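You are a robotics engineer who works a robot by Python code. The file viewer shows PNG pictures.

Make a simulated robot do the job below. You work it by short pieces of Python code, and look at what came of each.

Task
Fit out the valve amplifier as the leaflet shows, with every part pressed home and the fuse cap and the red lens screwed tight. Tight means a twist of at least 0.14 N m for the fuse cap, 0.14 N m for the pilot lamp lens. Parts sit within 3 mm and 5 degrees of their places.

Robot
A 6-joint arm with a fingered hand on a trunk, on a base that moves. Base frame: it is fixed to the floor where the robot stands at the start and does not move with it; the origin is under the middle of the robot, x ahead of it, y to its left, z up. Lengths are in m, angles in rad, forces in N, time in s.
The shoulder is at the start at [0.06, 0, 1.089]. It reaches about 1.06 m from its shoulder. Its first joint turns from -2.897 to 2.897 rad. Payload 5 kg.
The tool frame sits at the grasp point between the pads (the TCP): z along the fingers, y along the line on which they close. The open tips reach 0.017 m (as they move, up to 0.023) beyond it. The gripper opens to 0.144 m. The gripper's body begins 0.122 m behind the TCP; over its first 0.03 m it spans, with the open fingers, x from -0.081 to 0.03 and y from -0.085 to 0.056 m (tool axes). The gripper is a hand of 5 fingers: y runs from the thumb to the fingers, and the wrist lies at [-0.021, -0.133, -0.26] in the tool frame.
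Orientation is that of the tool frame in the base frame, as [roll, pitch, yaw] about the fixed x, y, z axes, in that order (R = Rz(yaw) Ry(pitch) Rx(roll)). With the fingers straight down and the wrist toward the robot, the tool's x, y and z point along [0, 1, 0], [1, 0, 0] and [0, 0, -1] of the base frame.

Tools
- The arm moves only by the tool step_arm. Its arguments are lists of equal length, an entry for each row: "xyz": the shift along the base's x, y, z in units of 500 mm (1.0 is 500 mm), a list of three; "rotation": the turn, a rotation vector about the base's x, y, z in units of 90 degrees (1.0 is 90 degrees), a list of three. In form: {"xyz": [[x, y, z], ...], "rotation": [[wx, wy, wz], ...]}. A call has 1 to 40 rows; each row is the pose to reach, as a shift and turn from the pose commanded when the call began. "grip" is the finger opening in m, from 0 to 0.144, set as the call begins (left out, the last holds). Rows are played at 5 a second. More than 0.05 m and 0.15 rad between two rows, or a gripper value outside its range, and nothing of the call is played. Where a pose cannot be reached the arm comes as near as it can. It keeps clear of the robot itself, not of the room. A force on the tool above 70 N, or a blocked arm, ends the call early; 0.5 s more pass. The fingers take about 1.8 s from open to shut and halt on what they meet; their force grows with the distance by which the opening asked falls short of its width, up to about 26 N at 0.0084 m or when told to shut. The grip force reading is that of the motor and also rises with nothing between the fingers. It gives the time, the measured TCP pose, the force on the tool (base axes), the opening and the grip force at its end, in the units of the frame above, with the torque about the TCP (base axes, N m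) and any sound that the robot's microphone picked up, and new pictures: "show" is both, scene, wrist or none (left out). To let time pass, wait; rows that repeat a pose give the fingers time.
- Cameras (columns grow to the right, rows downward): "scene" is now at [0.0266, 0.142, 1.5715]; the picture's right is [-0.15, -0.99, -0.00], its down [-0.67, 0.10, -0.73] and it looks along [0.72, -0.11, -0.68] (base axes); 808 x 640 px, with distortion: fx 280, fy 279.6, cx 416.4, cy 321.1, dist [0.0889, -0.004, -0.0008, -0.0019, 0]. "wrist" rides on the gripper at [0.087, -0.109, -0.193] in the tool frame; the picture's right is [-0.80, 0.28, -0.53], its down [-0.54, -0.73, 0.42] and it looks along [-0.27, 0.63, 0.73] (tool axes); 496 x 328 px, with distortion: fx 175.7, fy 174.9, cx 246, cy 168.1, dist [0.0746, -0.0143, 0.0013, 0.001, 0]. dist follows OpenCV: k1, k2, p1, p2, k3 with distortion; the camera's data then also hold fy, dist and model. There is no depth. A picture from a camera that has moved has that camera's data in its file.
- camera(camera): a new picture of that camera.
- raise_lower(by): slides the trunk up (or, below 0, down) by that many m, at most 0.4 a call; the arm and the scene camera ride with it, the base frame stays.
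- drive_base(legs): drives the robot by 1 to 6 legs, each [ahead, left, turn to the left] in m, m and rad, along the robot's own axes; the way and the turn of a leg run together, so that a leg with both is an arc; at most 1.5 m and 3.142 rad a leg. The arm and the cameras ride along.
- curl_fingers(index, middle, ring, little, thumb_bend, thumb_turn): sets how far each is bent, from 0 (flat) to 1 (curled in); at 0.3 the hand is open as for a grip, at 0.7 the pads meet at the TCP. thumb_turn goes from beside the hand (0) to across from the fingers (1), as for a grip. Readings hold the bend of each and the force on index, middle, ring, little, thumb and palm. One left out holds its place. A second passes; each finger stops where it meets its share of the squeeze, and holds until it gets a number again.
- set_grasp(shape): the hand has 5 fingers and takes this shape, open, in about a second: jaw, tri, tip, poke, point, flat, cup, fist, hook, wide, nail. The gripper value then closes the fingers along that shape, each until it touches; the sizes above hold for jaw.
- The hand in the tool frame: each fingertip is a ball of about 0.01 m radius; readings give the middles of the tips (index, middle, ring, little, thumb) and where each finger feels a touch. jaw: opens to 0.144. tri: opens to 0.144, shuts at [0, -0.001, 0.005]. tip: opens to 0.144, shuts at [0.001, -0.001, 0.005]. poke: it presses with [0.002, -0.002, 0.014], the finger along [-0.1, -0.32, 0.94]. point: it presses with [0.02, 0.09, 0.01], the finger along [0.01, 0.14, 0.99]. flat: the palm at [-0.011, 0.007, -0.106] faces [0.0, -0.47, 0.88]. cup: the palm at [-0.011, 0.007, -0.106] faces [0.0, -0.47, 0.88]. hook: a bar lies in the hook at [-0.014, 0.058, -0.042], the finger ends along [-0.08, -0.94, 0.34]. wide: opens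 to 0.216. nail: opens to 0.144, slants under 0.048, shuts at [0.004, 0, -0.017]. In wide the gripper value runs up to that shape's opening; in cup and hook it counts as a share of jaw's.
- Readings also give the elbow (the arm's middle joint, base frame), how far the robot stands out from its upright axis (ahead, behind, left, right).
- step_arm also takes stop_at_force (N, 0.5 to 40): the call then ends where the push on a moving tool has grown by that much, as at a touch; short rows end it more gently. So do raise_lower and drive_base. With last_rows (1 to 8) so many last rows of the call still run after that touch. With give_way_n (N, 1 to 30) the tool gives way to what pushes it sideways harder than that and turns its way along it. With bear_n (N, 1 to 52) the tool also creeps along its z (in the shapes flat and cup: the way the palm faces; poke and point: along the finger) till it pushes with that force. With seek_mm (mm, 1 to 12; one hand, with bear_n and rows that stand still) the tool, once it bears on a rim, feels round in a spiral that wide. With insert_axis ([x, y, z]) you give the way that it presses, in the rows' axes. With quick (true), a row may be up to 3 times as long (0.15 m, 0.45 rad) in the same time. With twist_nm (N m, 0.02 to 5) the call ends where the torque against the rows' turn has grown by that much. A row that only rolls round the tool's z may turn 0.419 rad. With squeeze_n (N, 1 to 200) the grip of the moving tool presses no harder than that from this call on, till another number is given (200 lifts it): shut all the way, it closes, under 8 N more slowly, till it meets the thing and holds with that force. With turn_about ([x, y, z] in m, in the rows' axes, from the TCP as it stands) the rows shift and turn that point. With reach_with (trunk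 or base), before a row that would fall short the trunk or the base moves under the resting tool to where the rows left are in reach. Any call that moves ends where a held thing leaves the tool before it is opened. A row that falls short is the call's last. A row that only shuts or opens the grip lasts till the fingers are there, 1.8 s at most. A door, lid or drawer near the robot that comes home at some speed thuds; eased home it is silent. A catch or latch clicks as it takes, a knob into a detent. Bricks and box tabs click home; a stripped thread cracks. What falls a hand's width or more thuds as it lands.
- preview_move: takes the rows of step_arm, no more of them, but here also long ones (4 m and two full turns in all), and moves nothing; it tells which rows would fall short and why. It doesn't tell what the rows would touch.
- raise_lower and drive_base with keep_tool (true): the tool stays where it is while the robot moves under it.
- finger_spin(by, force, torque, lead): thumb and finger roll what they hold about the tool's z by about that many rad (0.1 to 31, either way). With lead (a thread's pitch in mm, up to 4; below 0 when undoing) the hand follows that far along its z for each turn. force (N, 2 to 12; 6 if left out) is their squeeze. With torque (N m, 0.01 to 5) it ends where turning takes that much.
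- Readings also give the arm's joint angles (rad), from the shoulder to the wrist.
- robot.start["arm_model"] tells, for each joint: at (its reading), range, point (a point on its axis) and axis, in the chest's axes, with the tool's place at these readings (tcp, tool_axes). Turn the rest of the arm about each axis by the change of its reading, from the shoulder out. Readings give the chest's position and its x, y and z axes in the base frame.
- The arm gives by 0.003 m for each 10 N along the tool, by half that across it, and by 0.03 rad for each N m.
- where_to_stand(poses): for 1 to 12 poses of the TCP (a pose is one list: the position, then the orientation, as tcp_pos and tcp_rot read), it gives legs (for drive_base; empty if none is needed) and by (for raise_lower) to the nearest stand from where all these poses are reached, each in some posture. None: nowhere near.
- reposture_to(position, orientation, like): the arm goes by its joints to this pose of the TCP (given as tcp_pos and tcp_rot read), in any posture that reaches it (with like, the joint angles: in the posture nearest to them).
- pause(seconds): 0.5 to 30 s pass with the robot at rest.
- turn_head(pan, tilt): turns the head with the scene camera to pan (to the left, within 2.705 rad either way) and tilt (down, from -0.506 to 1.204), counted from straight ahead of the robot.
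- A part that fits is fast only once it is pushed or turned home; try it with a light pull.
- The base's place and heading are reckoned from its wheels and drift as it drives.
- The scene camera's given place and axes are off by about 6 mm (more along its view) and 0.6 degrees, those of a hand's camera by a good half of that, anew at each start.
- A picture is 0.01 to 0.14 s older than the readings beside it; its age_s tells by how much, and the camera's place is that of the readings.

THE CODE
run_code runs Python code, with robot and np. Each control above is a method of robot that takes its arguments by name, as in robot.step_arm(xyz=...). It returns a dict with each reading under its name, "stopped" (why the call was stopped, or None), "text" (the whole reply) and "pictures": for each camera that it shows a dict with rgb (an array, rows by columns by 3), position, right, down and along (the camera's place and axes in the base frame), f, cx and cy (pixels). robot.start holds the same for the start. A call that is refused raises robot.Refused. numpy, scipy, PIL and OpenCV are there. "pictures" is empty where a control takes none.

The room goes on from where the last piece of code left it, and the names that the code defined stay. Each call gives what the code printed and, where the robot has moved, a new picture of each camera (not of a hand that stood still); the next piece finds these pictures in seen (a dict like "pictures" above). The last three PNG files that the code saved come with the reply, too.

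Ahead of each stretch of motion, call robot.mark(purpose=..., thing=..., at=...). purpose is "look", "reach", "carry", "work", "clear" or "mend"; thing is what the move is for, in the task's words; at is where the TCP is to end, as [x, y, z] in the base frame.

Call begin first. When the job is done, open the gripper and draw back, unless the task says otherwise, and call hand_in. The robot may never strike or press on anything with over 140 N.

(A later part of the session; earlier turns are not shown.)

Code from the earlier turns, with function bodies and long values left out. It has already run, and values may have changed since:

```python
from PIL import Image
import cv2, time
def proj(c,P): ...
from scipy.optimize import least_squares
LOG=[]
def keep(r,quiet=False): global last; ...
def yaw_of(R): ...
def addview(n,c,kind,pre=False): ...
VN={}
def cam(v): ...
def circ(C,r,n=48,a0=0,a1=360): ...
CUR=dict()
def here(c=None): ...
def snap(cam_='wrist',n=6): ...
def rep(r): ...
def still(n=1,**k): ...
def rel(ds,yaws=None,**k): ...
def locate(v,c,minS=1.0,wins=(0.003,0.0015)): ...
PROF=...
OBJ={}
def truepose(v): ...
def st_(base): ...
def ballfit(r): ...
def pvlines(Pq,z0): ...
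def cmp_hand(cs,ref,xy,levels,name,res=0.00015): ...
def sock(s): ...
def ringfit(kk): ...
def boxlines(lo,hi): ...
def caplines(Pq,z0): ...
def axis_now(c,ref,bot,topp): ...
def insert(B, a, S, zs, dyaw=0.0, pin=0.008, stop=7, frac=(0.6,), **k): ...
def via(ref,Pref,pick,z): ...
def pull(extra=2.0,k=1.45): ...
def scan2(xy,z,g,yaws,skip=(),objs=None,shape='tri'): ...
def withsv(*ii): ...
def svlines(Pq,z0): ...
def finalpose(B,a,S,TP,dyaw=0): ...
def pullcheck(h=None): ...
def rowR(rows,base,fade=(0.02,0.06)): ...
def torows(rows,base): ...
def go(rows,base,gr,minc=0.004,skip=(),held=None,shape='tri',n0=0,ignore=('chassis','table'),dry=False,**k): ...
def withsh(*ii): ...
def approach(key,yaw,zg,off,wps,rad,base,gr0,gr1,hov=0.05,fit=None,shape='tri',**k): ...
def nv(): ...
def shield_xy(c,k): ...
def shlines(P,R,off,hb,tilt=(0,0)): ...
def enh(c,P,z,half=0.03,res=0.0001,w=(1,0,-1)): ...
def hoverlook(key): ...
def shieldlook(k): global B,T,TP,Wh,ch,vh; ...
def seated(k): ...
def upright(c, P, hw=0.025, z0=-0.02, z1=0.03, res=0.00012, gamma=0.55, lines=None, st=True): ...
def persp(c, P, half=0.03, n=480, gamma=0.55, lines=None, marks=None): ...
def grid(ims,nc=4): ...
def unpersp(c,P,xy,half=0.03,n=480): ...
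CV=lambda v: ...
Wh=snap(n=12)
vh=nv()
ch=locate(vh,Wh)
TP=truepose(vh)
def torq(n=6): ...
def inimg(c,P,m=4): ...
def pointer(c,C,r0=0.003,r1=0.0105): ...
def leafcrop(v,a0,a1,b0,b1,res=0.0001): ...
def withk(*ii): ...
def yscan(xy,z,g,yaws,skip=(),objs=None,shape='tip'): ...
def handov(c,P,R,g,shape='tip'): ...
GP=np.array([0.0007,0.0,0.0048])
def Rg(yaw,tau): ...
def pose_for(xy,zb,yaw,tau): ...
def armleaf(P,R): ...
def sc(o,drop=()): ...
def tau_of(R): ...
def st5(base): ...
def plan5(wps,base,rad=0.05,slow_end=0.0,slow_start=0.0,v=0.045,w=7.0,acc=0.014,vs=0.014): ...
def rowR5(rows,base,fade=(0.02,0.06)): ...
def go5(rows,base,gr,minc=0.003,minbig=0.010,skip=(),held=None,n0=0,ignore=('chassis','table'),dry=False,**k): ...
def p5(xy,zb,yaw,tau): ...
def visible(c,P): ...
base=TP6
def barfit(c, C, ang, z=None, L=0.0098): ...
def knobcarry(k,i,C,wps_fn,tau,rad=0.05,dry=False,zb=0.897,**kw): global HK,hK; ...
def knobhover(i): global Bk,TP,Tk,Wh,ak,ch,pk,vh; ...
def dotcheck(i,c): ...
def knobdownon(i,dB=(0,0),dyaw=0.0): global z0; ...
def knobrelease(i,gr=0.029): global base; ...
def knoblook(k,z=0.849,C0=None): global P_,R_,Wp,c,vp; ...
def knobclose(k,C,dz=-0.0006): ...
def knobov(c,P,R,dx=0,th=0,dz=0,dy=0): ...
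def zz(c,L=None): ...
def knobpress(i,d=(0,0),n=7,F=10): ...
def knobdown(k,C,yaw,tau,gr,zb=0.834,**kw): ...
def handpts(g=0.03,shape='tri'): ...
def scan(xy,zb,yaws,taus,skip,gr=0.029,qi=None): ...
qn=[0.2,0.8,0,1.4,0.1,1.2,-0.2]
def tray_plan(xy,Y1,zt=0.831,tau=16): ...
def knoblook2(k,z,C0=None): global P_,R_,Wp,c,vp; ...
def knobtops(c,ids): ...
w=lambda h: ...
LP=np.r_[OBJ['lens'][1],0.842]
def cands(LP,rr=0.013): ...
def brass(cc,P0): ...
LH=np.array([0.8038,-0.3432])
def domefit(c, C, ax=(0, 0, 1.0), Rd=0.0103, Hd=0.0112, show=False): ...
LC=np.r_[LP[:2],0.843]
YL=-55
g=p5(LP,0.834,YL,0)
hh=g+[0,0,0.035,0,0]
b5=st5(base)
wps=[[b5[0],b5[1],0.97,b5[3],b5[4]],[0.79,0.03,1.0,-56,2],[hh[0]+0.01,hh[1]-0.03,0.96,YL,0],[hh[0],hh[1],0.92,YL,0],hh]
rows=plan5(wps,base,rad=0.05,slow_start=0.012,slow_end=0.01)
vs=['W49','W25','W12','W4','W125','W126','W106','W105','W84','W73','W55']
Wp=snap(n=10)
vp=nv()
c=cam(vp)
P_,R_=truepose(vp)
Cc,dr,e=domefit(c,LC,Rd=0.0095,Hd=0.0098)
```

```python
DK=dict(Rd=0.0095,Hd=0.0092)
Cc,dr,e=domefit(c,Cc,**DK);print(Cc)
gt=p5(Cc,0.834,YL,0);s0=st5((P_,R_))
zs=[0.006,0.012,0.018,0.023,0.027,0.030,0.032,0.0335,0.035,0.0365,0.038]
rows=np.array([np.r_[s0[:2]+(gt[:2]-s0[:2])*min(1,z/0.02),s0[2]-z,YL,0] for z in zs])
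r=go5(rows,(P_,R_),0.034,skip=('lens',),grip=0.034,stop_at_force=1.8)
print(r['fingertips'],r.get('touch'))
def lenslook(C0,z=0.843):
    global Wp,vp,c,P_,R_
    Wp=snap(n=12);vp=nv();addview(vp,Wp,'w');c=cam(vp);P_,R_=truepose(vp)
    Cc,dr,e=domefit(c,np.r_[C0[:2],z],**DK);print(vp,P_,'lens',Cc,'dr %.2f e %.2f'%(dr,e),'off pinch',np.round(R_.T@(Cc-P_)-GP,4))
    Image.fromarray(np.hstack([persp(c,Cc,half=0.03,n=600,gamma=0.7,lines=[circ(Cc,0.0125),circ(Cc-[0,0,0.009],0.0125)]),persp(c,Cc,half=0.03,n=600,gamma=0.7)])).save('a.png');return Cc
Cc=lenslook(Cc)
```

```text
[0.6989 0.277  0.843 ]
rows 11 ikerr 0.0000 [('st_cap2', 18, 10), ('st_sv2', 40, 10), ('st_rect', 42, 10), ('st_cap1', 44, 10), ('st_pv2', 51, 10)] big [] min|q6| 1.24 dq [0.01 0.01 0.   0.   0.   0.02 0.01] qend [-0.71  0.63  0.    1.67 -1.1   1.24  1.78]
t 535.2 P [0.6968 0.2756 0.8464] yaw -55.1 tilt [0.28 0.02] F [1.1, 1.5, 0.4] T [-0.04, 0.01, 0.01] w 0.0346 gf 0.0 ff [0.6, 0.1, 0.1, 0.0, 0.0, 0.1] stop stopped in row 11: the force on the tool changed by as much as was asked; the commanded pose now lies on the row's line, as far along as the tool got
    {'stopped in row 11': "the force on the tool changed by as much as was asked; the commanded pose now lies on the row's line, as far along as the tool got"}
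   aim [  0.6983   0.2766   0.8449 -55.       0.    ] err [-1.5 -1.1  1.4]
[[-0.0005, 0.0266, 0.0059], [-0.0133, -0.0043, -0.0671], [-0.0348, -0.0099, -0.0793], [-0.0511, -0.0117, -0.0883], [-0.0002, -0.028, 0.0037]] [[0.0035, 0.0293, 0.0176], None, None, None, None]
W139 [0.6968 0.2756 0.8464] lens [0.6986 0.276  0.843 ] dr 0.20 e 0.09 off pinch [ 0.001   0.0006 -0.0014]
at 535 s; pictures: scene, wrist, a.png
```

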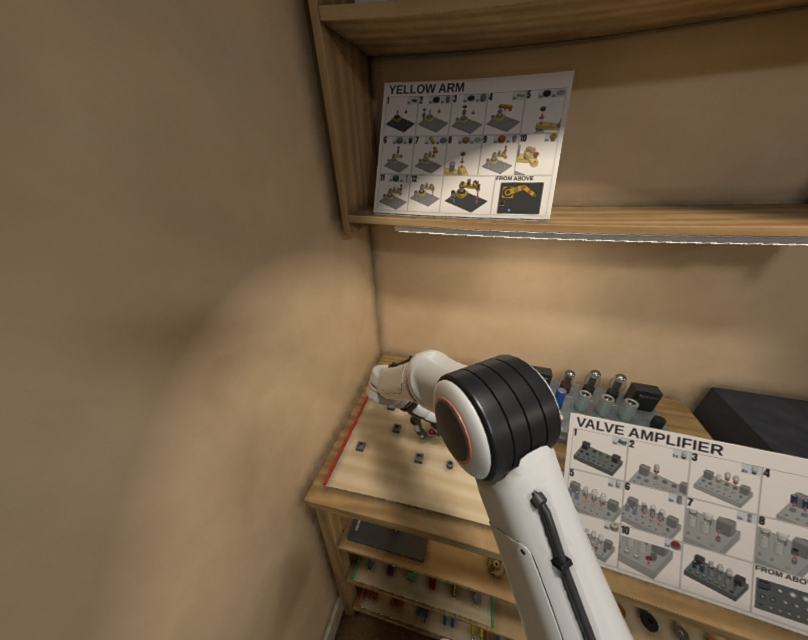

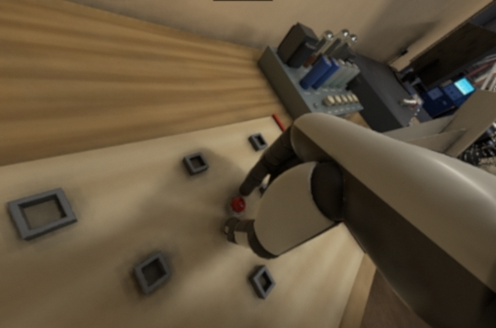

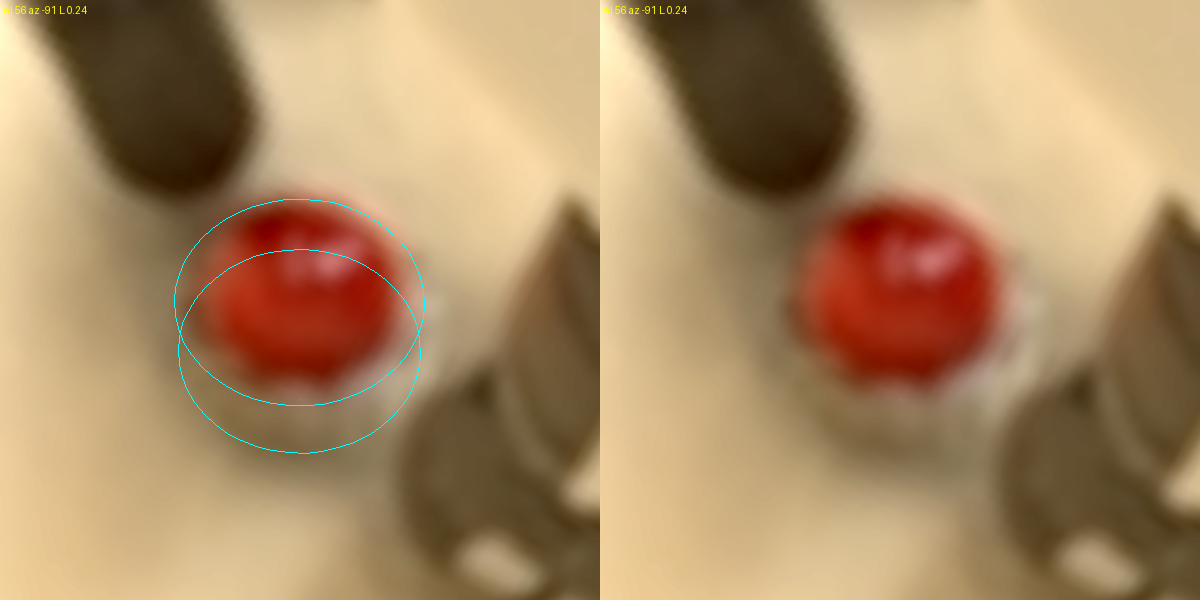

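```python
d=R_@np.array([0.0005,0.0014,0])+[0,0,0.0002]
r=rel([d]*6,grip=0.0,squeeze_n=7.5);print(r['fingertips'],r.get('touch'))
Cc=lenslook(Cc)
```

```text
t 536.9 P [0.6985 0.2745 0.8466] yaw -55.1 tilt [0.27 0.07] F [0.3, -0.21, 1.21] T [0.02, -0.01, 0.04] w 0.0217 gf 7.4 ff [6.9, 0.0, 0.1, 0.0, 6.7, 0.0] stop None
[[0.0013, 0.0182, 0.0051], [-0.0118, -0.0049, -0.0758], [-0.0347, -0.01, -0.0869], [-0.051, -0.0106, -0.0955], [0.0, -0.0226, 0.0028]] [[0.0012, 0.0113, 0.0072], None, None, None, [0.0013, -0.0151, 0.008]]
W140 [0.6985 0.2745 0.8466] lens [0.6986 0.2764 0.843 ] dr -0.02 e 0.16 off pinch [ 0.0005 -0.0015 -0.0012]
at 537 s; pictures: scene, wrist, a.png
```

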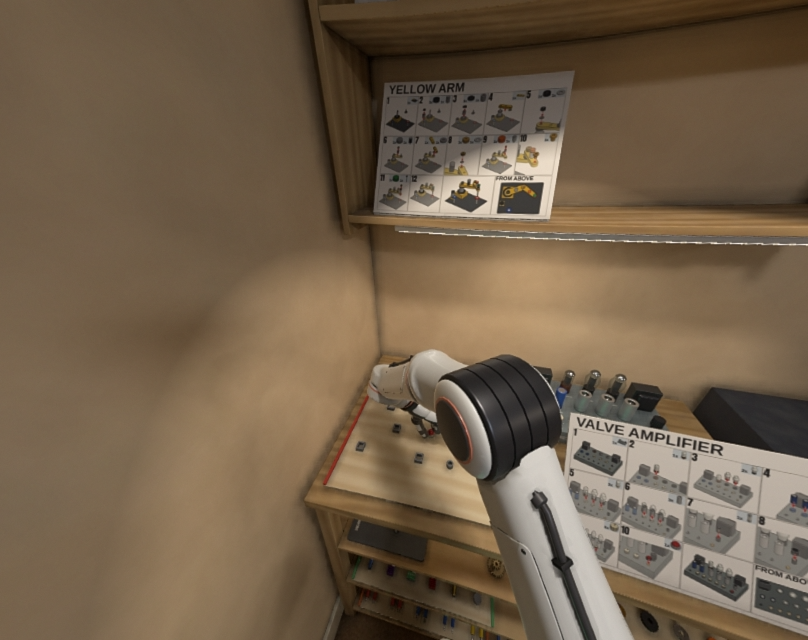

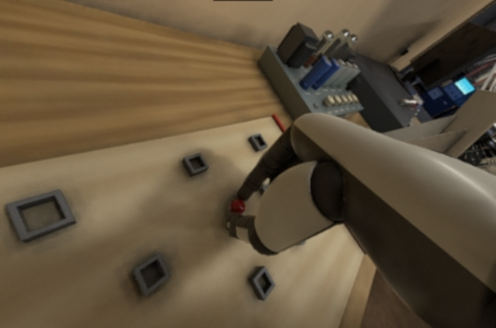

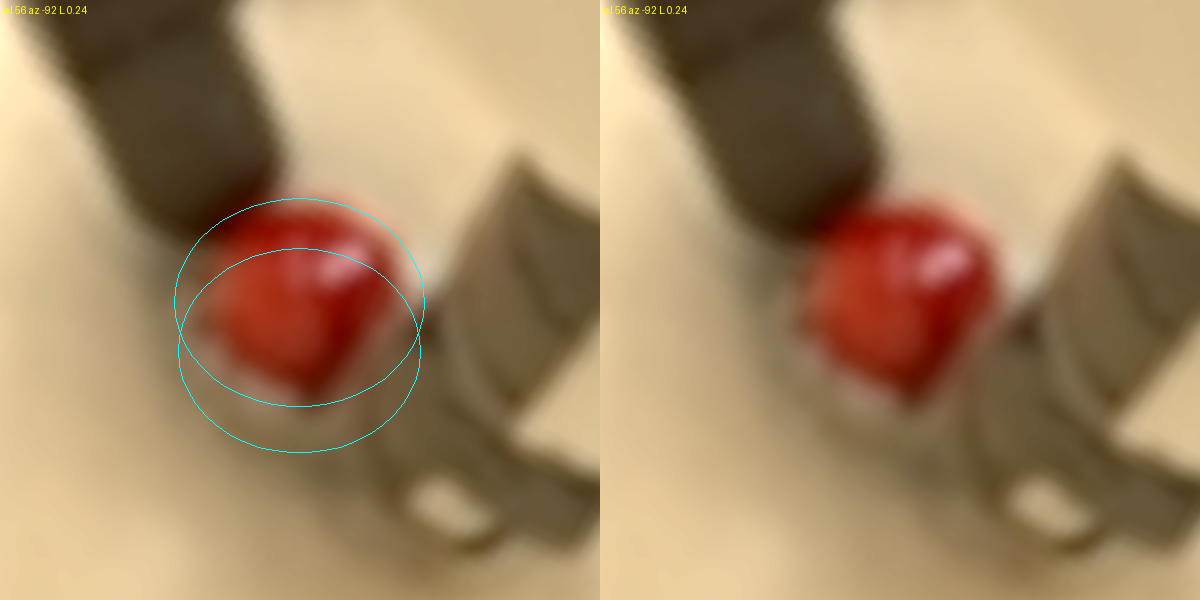

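```python
HL=dict(top=R_.T@(Cc-P_),ax=R_.T@np.array([0,0,1.]),ref=c,C=Cc.copy())
robot.mark(purpose='carry',thing='red lens',at=[LH[0],LH[1],0.895])
r=rel([[0,0,z] for z in (0.002,0.005,0.009,0.012)]);print(r['fingertips'],r.get('touch'))
Cc2=lenslook(Cc,z=0.843+CUR['P'][2]-P_[2])
```

```text
t 538.0 P [0.6983 0.2739 0.8573] yaw -55.1 tilt [0.31 0.12] F [0.0, 0.0, -0.1] T [-0.01, 0.02, -0.02] w 0.019 gf 7.5 ff [5.6, 0.0, 0.0, 0.1, 5.3, 0.1] stop None
[[0.0013, 0.0176, 0.006], [-0.0121, -0.004, -0.0826], [-0.0353, -0.0068, -0.0931], [-0.0532, -0.0081, -0.1001], [0.0003, -0.0226, 0.004]] [[0.0009, 0.0099, 0.0077], None, None, None, [0.0015, -0.014, 0.0086]]
W141 [0.6983 0.2739 0.8573] lens [0.6987 0.2773 0.8537] dr -0.11 e 0.20 off pinch [ 0.0016 -0.0026 -0.0012]
at 538 s; pictures: scene, wrist, a.png
```

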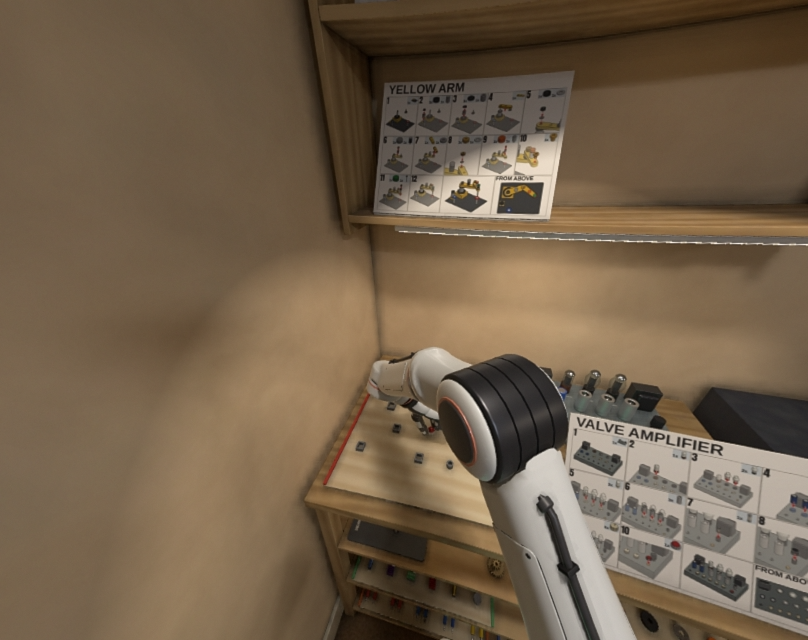

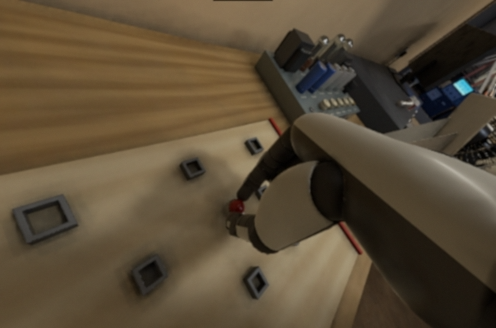

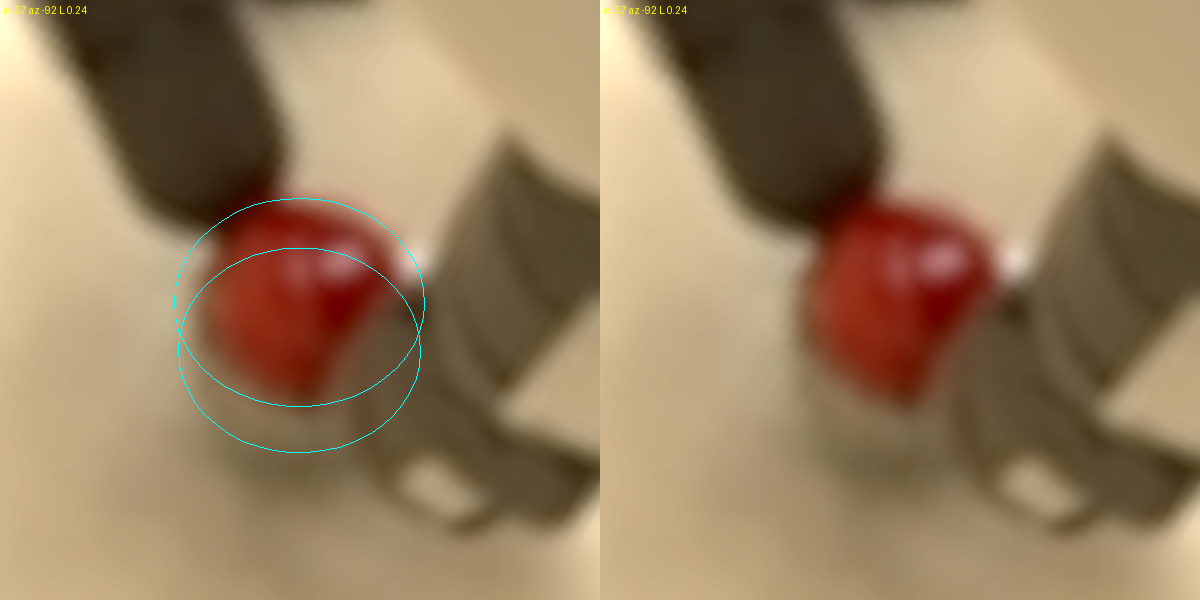

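```python
c141=c
r=keep(robot.pause(seconds=2.0),True);here();rep(r);print(r['fingertips'],r.get('touch'))
Cc3=lenslook(Cc2,z=Cc2[2])
Image.fromarray(np.hstack([persp(cx,cx['P']+cx['R']@HL['top'] if 'P' in cx else Cc3,half=0.025,n=500,gamma=0.7,lines=[circ((cx['P']+cx['R']@HL['top']) if 'P' in cx else Cc3,0.0125)]) for cx in (HL['ref'],c141,c)])).save('a.png')
```

```text
t 540.0 P [0.6984 0.274  0.8571] yaw -55.1 tilt [0.3  0.11] F [-0.04, 0.03, 0.04] T [0.0, 0.02, -0.06] w 0.019 gf 7.6 ff [5.5, 0.0, 0.0, 0.0, 5.5, 0.0] stop None
[[0.0013, 0.0176, 0.006], [-0.0121, -0.004, -0.0826], [-0.0353, -0.0068, -0.0931], [-0.0532, -0.0081, -0.1001], [0.0003, -0.0226, 0.004]] [[0.0013, 0.0101, 0.0085], None, None, None, [0.0004, -0.0128, 0.0082]]
W142 [0.6984 0.274  0.8571] lens [0.6988 0.2775 0.8537] dr -0.11 e 0.21 off pinch [ 0.0017 -0.0027 -0.0013]
at 540 s; pictures: scene, wrist, a.png
```

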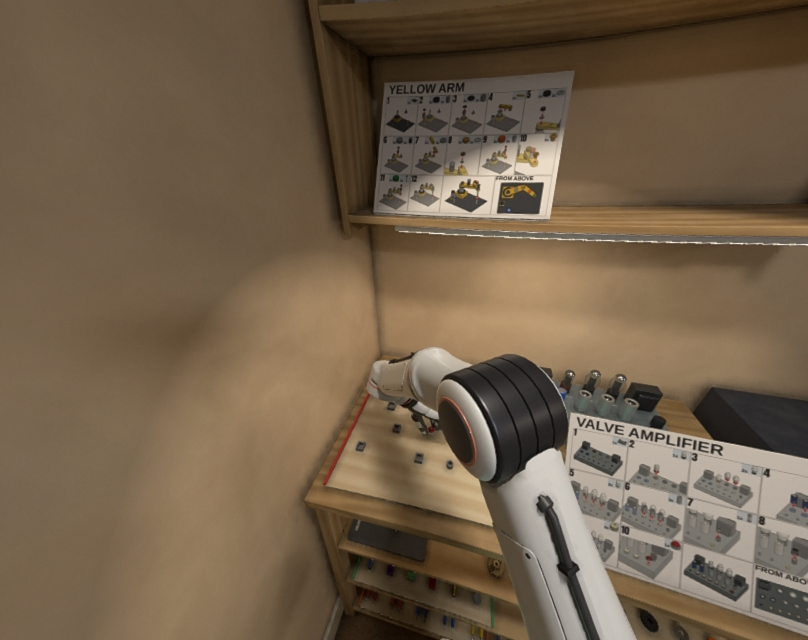

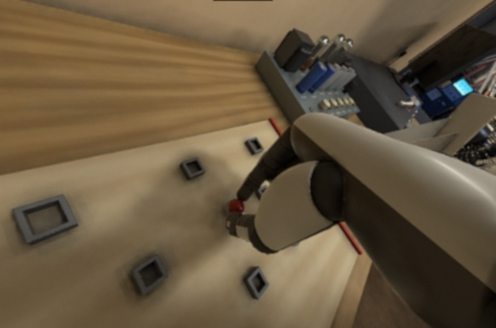

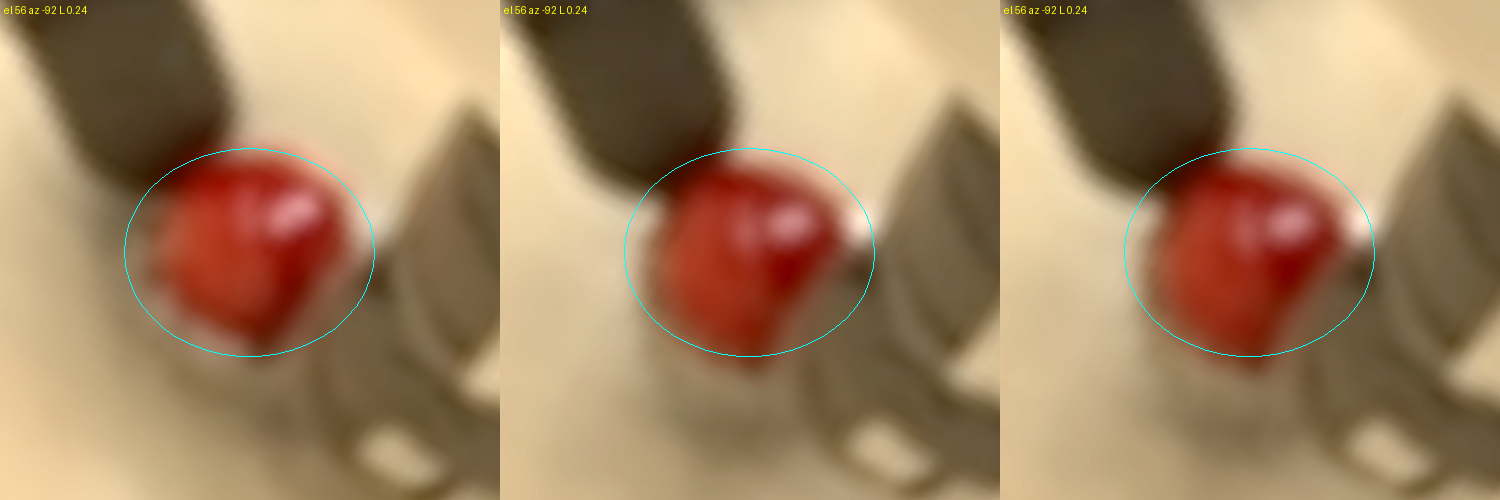

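```python
def lenslines(Cw,ax,Rd=0.0098,Hd=0.0095,cc=None):
    from scipy.spatial import ConvexHull
    e1=np.cross(ax,[1,0,0]);e1/=np.linalg.norm(e1);e2=np.cross(ax,e1);th=np.linspace(0,2*np.pi,49)
    ci=lambda r_,h:np.array([Cw+ax*h+r_*(np.cos(t)*e1+np.sin(t)*e2) for t in th])
    S=np.vstack([ci(Rd*np.cos(p),Hd*np.sin(p)) for p in np.linspace(0,np.pi/2,12)]);hv=ConvexHull(proj(cc,S)).vertices
    return [ci(0.0126,0),ci(0.0126,-0.008),S[np.r_[hv,hv[0]]]]
Wp2=snap(n=30);vx=nv();addview(vx,Wp2,'w');cx=cam(vx)
Cw=cx['P']+cx['R']@(HL['top']+[0,0,0.001]);ims=[]
for t in (None,0,10,20):
    ax=cx['R']@np.array([np.sin(np.radians(t or 0)),0,-np.cos(np.radians(t or 0))])
    ims.append(persp(cx,Cw,half=0.022,n=600,gamma=1.0,lines=None if t is None else lenslines(Cw,ax,cc=cx)))
c0=HL['ref'];C0=c0['P']+c0['R']@HL['top']
ims+= [persp(c0,C0,half=0.022,n=600,gamma=1.0),persp(c0,C0,half=0.022,n=600,gamma=1.0,lines=lenslines(C0,np.array([0,0,1.]),cc=c0))]
Image.fromarray(np.vstack([np.hstack(ims[:3]),np.hstack(ims[3:])])).save('a.png')
```

```text
at 540 s; pictures: a.png
```

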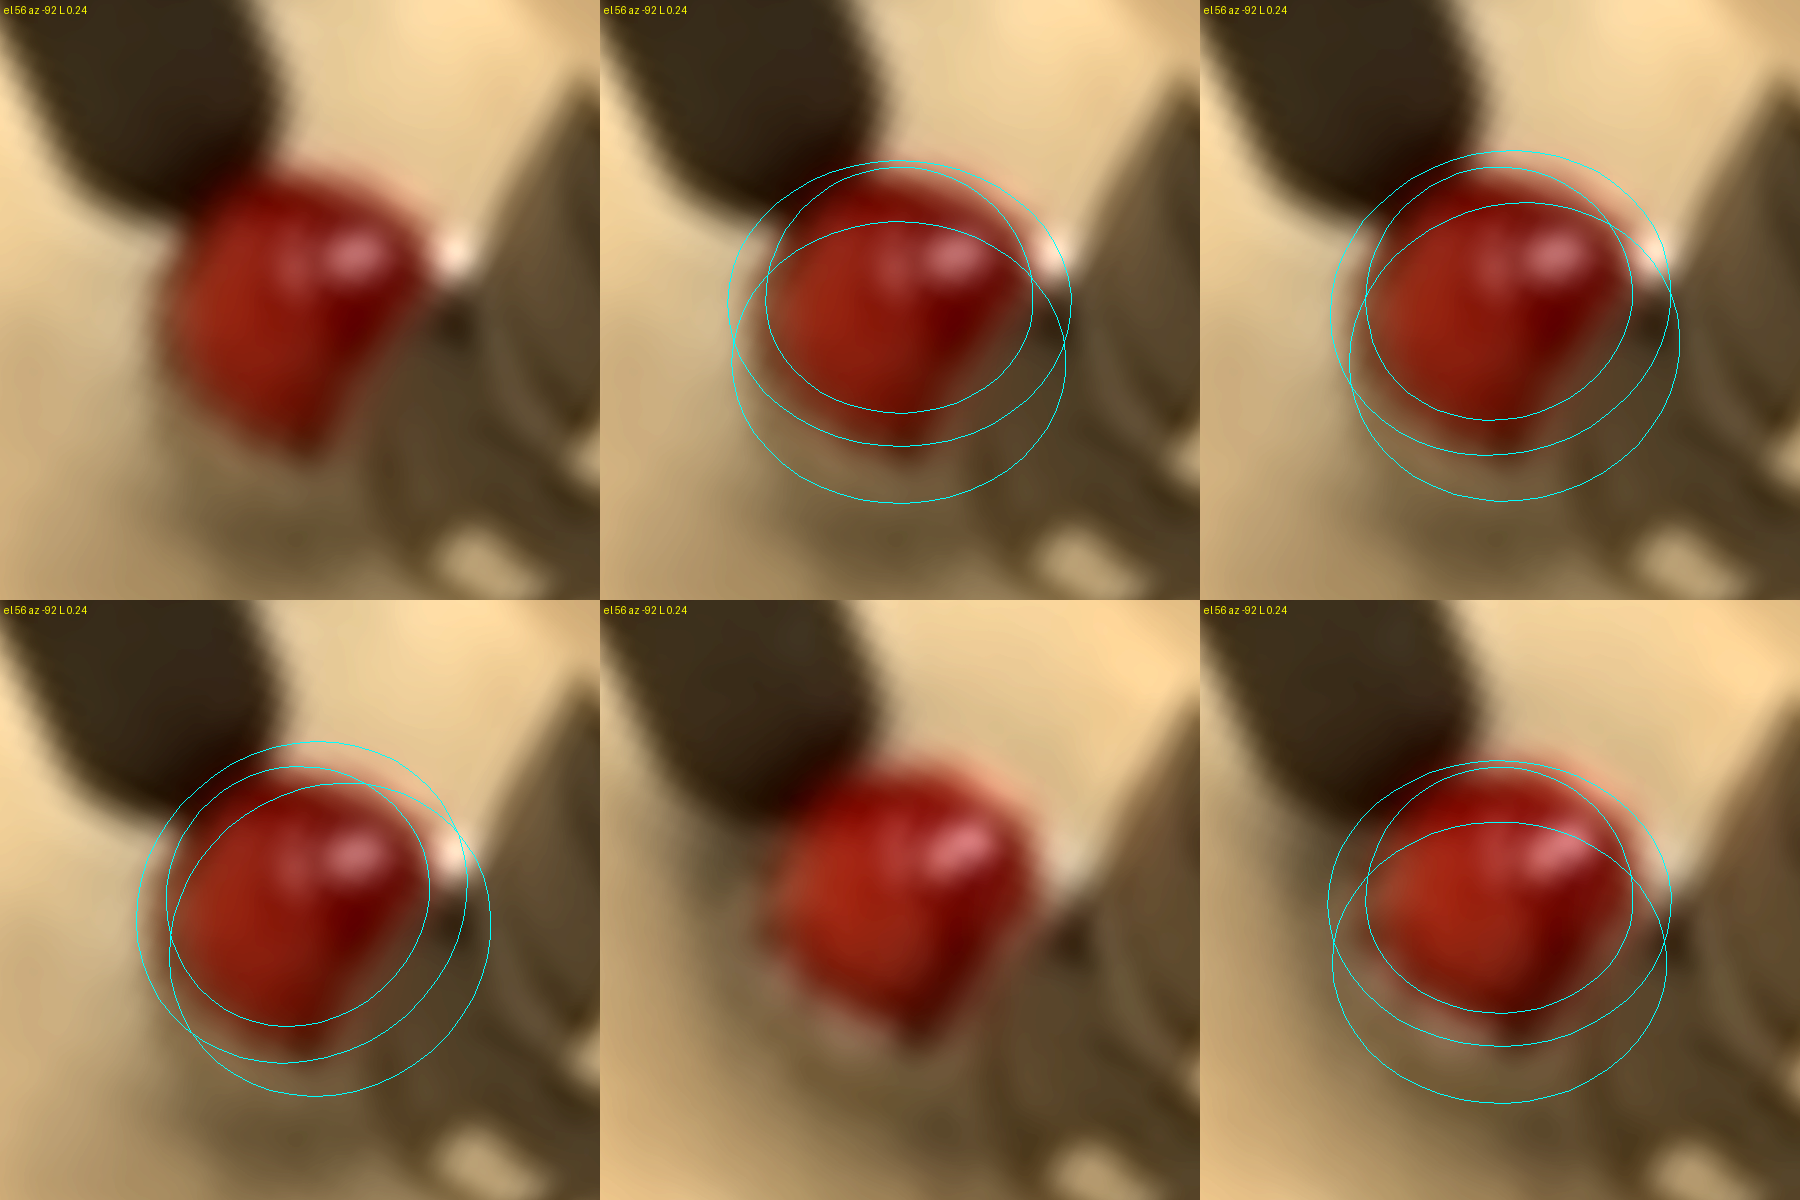

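```python
def lum(cx,x0=222,y0=188,n=36,k=18,lo=25,hi=150,ch=None):
    a=cx['f32'][y0:y0+n,x0:x0+n].astype(np.float32);Y=a@np.array([0.299,0.587,0.114],np.float32) if ch is None else a[...,ch]
    Y=cv2.resize(Y,None,fx=k,fy=k,interpolation=cv2.INTER_LANCZOS4);return np.clip((Y-lo)/(hi-lo)*255,0,255).astype(np.uint8)
import cv2
Image.fromarray(np.hstack([lum(cam('W139')),lum(c0),lum(cx)])).save('a.png')
T=[]
for i in range(12):
    q=robot.camera(camera='wrist')
    if q.get('touch'): T.append([q['touch'][0],q['touch'][4]])
print(len(T),np.mean(T,0) if T else q.keys())
```

```text
0 dict_keys(['stopped', 'text', 'taken', 'pictures'])
at 540 s; pictures: a.png
```

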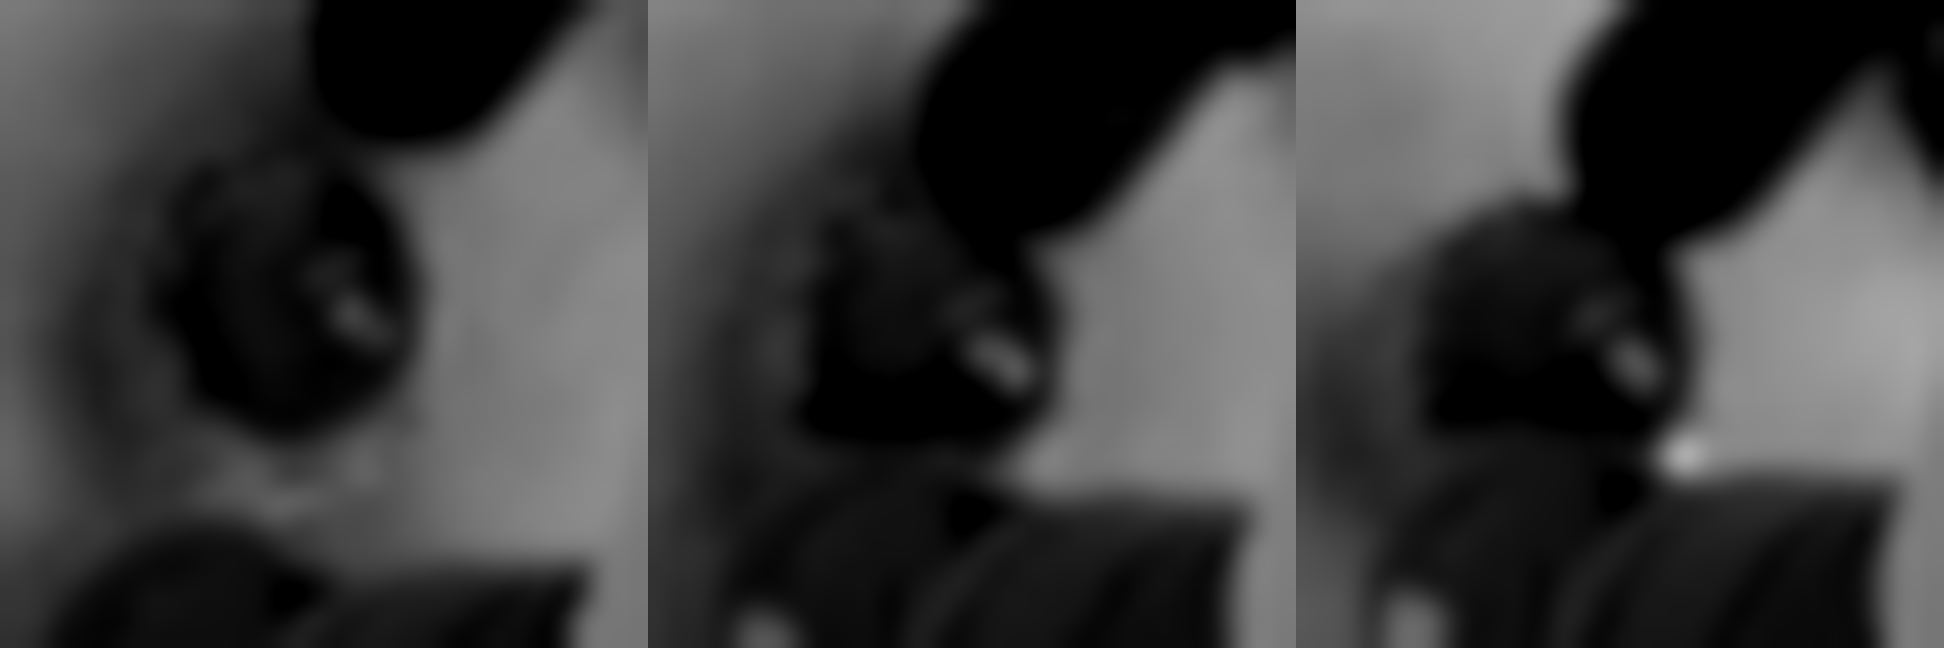

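```python
OBJ.pop('lens');LB=np.array([0.0009,-0.0013,0.014]);YH=-66
R=Rg(YH,0);hL=np.r_[np.r_[LH,0.8955]-R@LB,YH,0];print(hL)
b=(cx['P'],cx['R'])
wps=[[b[0][0],b[0][1],0.90,-55,0],[0.76,0.14,0.98,-58,0],[0.805,-0.05,0.99,-62,0],[hL[0],hL[1]+0.01,0.98,YH,0],[hL[0],hL[1],0.94,YH,0],hL]
rows=plan5(wps,b,rad=0.05,slow_end=0.012,v=0.04,acc=0.010)
robot.mark(purpose='carry',thing='red lens',at=hL[:3].tolist())
r=go5(rows,b,0.022,held=(0.0128,0.011));print(r['fingertips'],r.get('touch'))
def lenshover():
    global Wh,vh,ch,TP,Bl
    Wh=snap(n=16);vh=nv();ch=locate(vh,Wh);TP=truepose(vh);P,R=TP;Bl=P+R@LB
    Ct=Bl+[0,0,0.009];Cf,dr,e=domefit(ch,Ct,**DK)
    print(vh,P,'yaw %.1f'%yaw_of(R),'tilt',np.round(np.degrees(R[:2,2]),1),'bottom',Bl,'off',np.round((Bl[:2]-LH)*1000,1),'dome fit',np.round((Cf-Ct)[:2]*1000,1),'%.2f %.2f'%(dr,e))
    Ls=lenslines(Ct,np.array([0,0,1.]),cc=ch)+[circ(np.r_[LH,0.8766],0.007),circ(np.r_[LH,0.8855],0.007)]
    Image.fromarray(np.hstack([persp(ch,Bl,half=0.028,n=650,gamma=0.7,lines=Ls),persp(ch,Bl,half=0.028,n=650,gamma=0.7)])).save('a.png')
lenshover()
```

```text
[  0.8035  -0.3448   0.9095 -66.       0.    ]
rows 23 ikerr 0.0000 [('lh', 9, 22), ('K5', 23, 22), ('st_cap2', 25, 0), ('fh', 26, 22), ('st_rect', 43, 0)] big [('leaf', 52), ('leaf_arm', 51)] min|q6| 0.76 dq [0.07 0.05 0.   0.05 0.03 0.05 0.06] qend [ 0.4   0.62  0.    1.51 -0.94  0.76  1.08]
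t 545.0 P [ 0.8046 -0.3454  0.9096] yaw -66.1 tilt [-0.24  0.31] F [-0.9, -0.8, 0.3] T [0.01, -0.03, 0.0] w 0.0191 gf 7.7 ff [5.2, 0.1, 0.1, 0.1, 5.3, 0.1] stop None
   aim [  0.8035  -0.3448   0.9095 -66.       0.    ] err [ 1.1 -0.6  0.1]
[[0.0009, 0.0168, 0.0059], [-0.0121, -0.004, -0.0826], [-0.0353, -0.0068, -0.0931], [-0.0532, -0.0081, -0.1001], [0.0003, -0.0226, 0.004]] [[0.0007, 0.0094, 0.0093], None, None, None, [0.002, -0.0139, 0.0083]]
W144 pnp [-1.9 -1.4  1.9  0.3  0.1 -2.4] rms 0.17 n 22
W144 [ 0.8028 -0.3468  0.9114] yaw -66.2 tilt [-0.2  0.3] bottom [ 0.803  -0.3452  0.8974] off [-0.8 -2. ] dome fit [0.1 1.8] 0.12 0.17
at 545 s; pictures: scene, wrist, a.png
```

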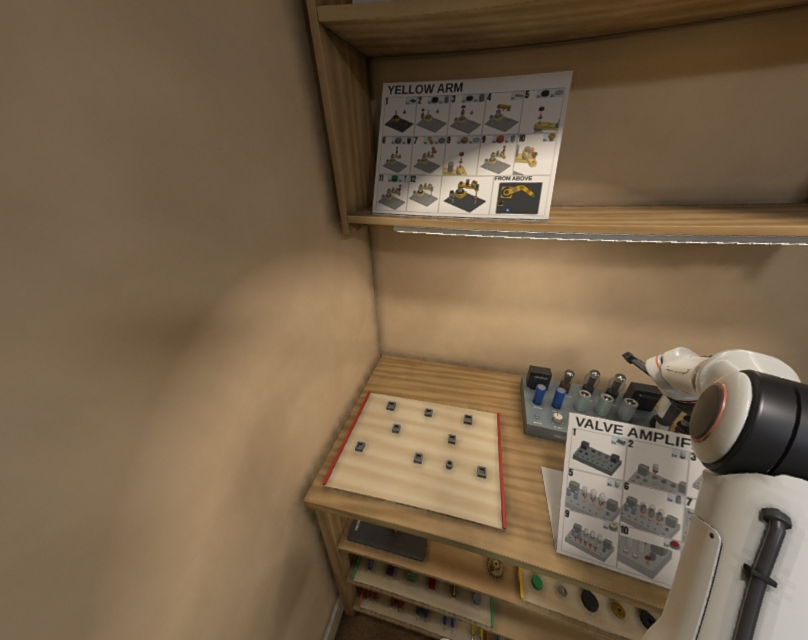

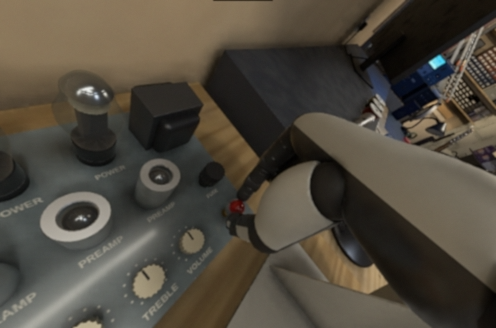

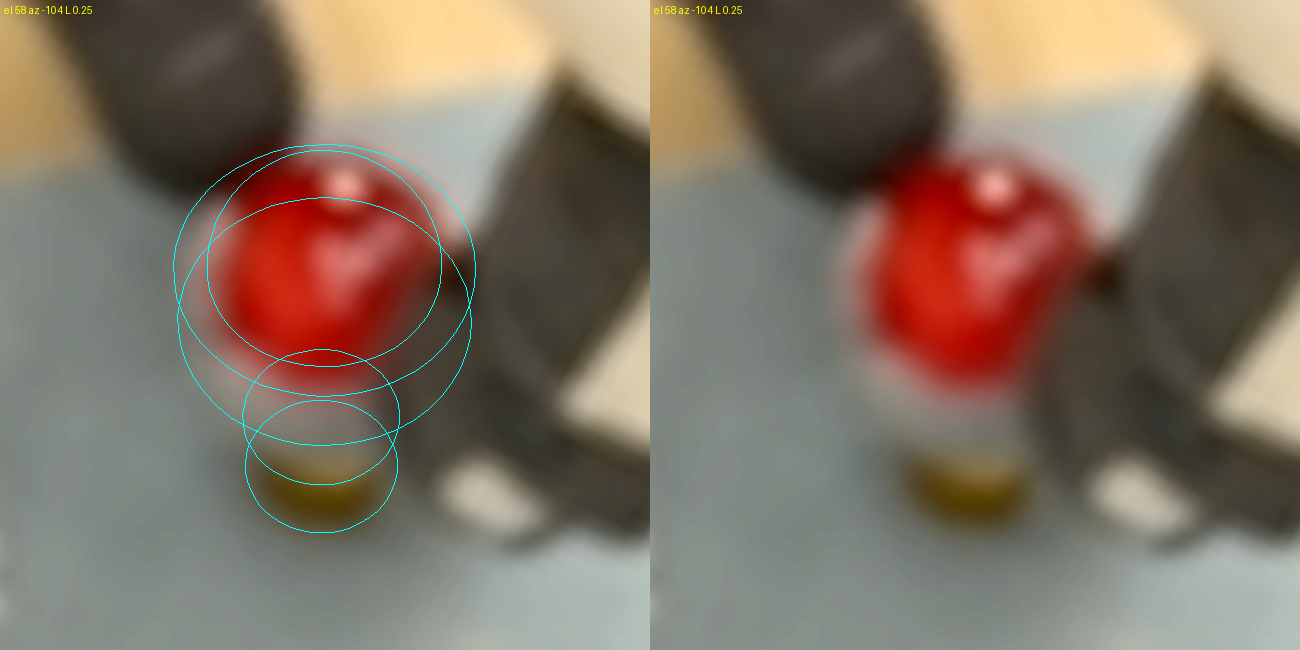

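```python
LB=np.array([0.0009,-0.0013,0.0168]);Bl=TP[0]+TP[1]@LB;z0=CUR['P'][2];g0=(Bl[2]-0.8855)*1000;print(Bl,g0)
robot.mark(purpose='carry',thing='red lens',at=[hL[0],hL[1],0.897])
r=insert(Bl,np.array([0,0,1.]),np.r_[LH,0.8855],[g0*0.25,g0*0.55,g0*0.8,g0+0.5,g0+2,g0+3.5,g0+5,g0+6.5,g0+8],pin=0.0,stop=2,frac=(0.7,))
print('bottom z %.4f'%(Bl[2]+CUR['P'][2]-z0),r['fingertips'],r.get('touch'))
lenshover()
```

```text
[ 0.803  -0.3452  0.8946] 9.13674203253667
shift [ 0.8  2.  -9.1] turn [0. 0. 0.]
t 547.3 P [ 0.8049 -0.344   0.8978] yaw -66.0 tilt [-0.3   0.35] F [0.0, -0.1, 1.5] T [-0.06, -0.06, 0.02] w 0.0179 gf 4.6 ff [4.0, 0.0, 0.0, 0.0, 2.7, 0.1] stop stopped in row 9: the force on the tool changed by as much as was asked; the commanded pose now lies on the row's line, as far along as the tool got
    {'stopped in row 9': "the force on the tool changed by as much as was asked; the commanded pose now lies on the row's line, as far along as the tool got"}
bottom z 0.8829 [[0.0009, 0.0168, 0.0059], [-0.0111, -0.0054, -0.08], [-0.0358, -0.0074, -0.0884], [-0.0519, -0.0087, -0.0965], [0.0001, -0.0202, 0.0042]] [[0.0016, 0.0108, 0.0103], None, None, None, [0.0019, -0.0109, 0.0065]]
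W145 pnp [-1.4 -1.  -0.3 -0.4 -0.  -4. ] rms 0.18 n 21
W145 [ 0.8035 -0.345   0.8975] yaw -66.2 tilt [-0.3  0.3] bottom [ 0.8037 -0.3433  0.8807] off [-0.1 -0.1] dome fit [ 0.2 -0.1] 0.31 0.16
at 547 s; pictures: scene, wrist, a.png
```

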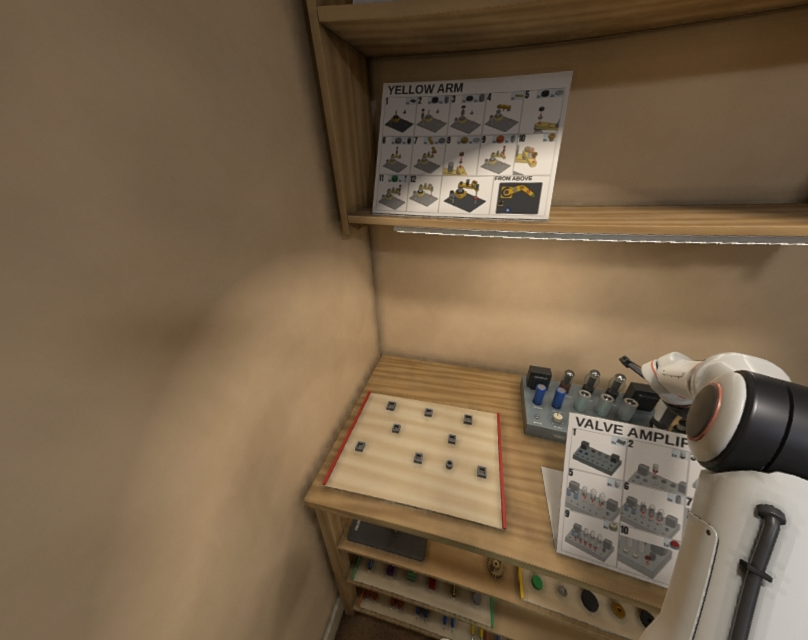

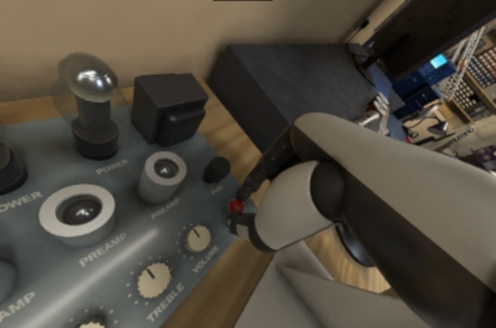

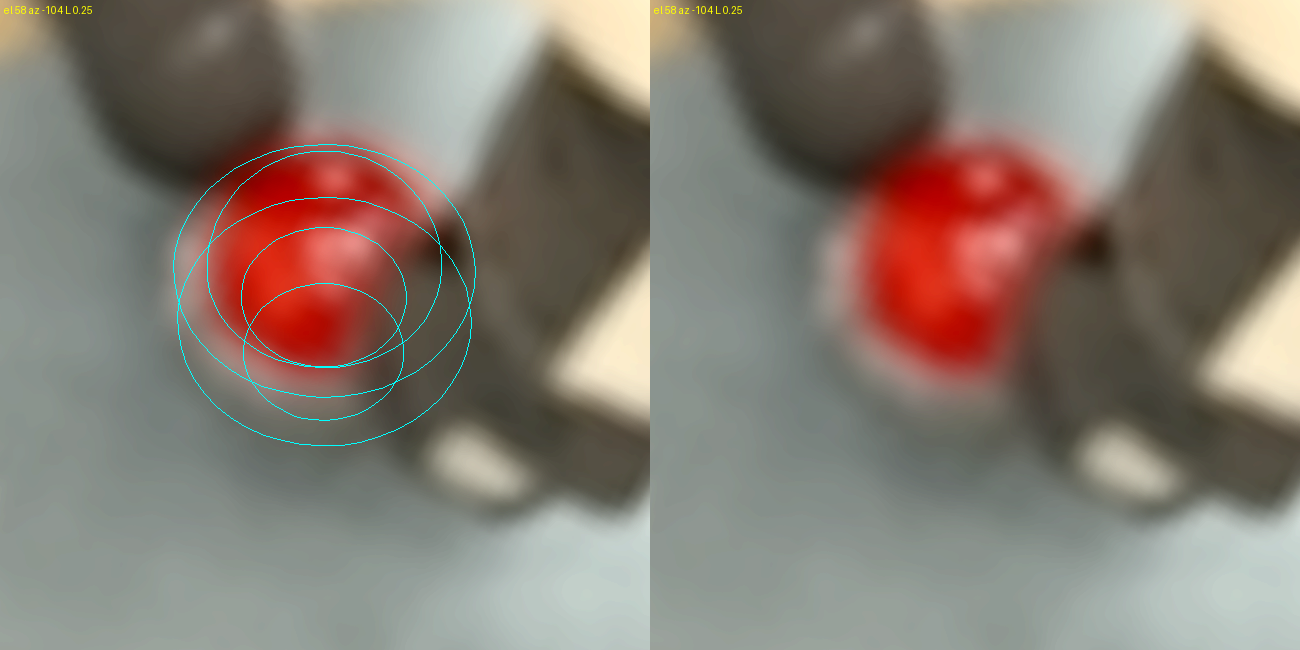

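```python
robot.mark(purpose='work',thing='red lens',at=[hL[0],hL[1],0.8925])
r=still(1,grip=0.031);print(r['fingertips'],r.get('touch'))
def lensnow(z=0.890,show=True):
    global Wh,vh,ch,TP
    Wh=snap(n=16);vh=nv();ch=locate(vh,Wh);TP=truepose(vh);P,R=TP
    Ct=np.r_[LH,z];Cf,dr,e=domefit(ch,Ct,**DK);d=Cf-Ct;dv=Ct-ch['position'];hz=dv[:2]/np.linalg.norm(dv[:2])
    zt=z+d[:2]@hz*(-dv[2])/np.linalg.norm(dv[:2])
    print(vh,P,'yaw %.1f'%yaw_of(R),'tilt',np.round(np.degrees(R[:2,2]),1),'ring top z if centred %.4f'%zt,'side %.2f'%(1000*(d[1]*hz[0]-d[0]*hz[1])),'dr %.2f e %.2f'%(dr,e),'axis in tool',np.round(R.T@(np.r_[LH,P[2]-0.005]-P),4))
    Ct=np.r_[LH,zt];Ls=lenslines(Ct,np.array([0,0,1.]),cc=ch)+[circ(np.r_[LH,0.8766],0.0126)]
    Image.fromarray(np.hstack([persp(ch,np.r_[LH,0.885],half=0.028,n=650,gamma=0.7,lines=Ls),persp(ch,np.r_[LH,0.885],half=0.028,n=650,gamma=0.7)])).save('a.png');return zt
zt=lensnow()
```

```text
t 548.8 P [ 0.8055 -0.3429  0.8983] yaw -66.0 tilt [-0.22  0.3 ] F [0.16, -0.4, 0.91] T [0.02, 0.02, -0.01] w 0.0301 gf 0.0 ff [0.1, 0.0, 0.1, 0.1, 0.0, 0.0] stop None
[[0.0009, 0.0259, 0.0063], [-0.0119, -0.0051, -0.0706], [-0.0351, -0.0102, -0.0813], [-0.0517, -0.0115, -0.0912], [-0.0007, -0.0259, 0.0046]] None
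W146 pnp [-1.3 -1.4 -0.7 -0.3  0.1 -2.7] rms 0.17 n 21
W146 [ 0.8042 -0.3443  0.8976] yaw -66.2 tilt [-0.2  0.3] ring top z if centred 0.8896 side 0.17 dr 0.31 e 0.12 axis in tool [ 0.0001 -0.0012  0.005 ]
at 549 s; pictures: scene, wrist, a.png
```

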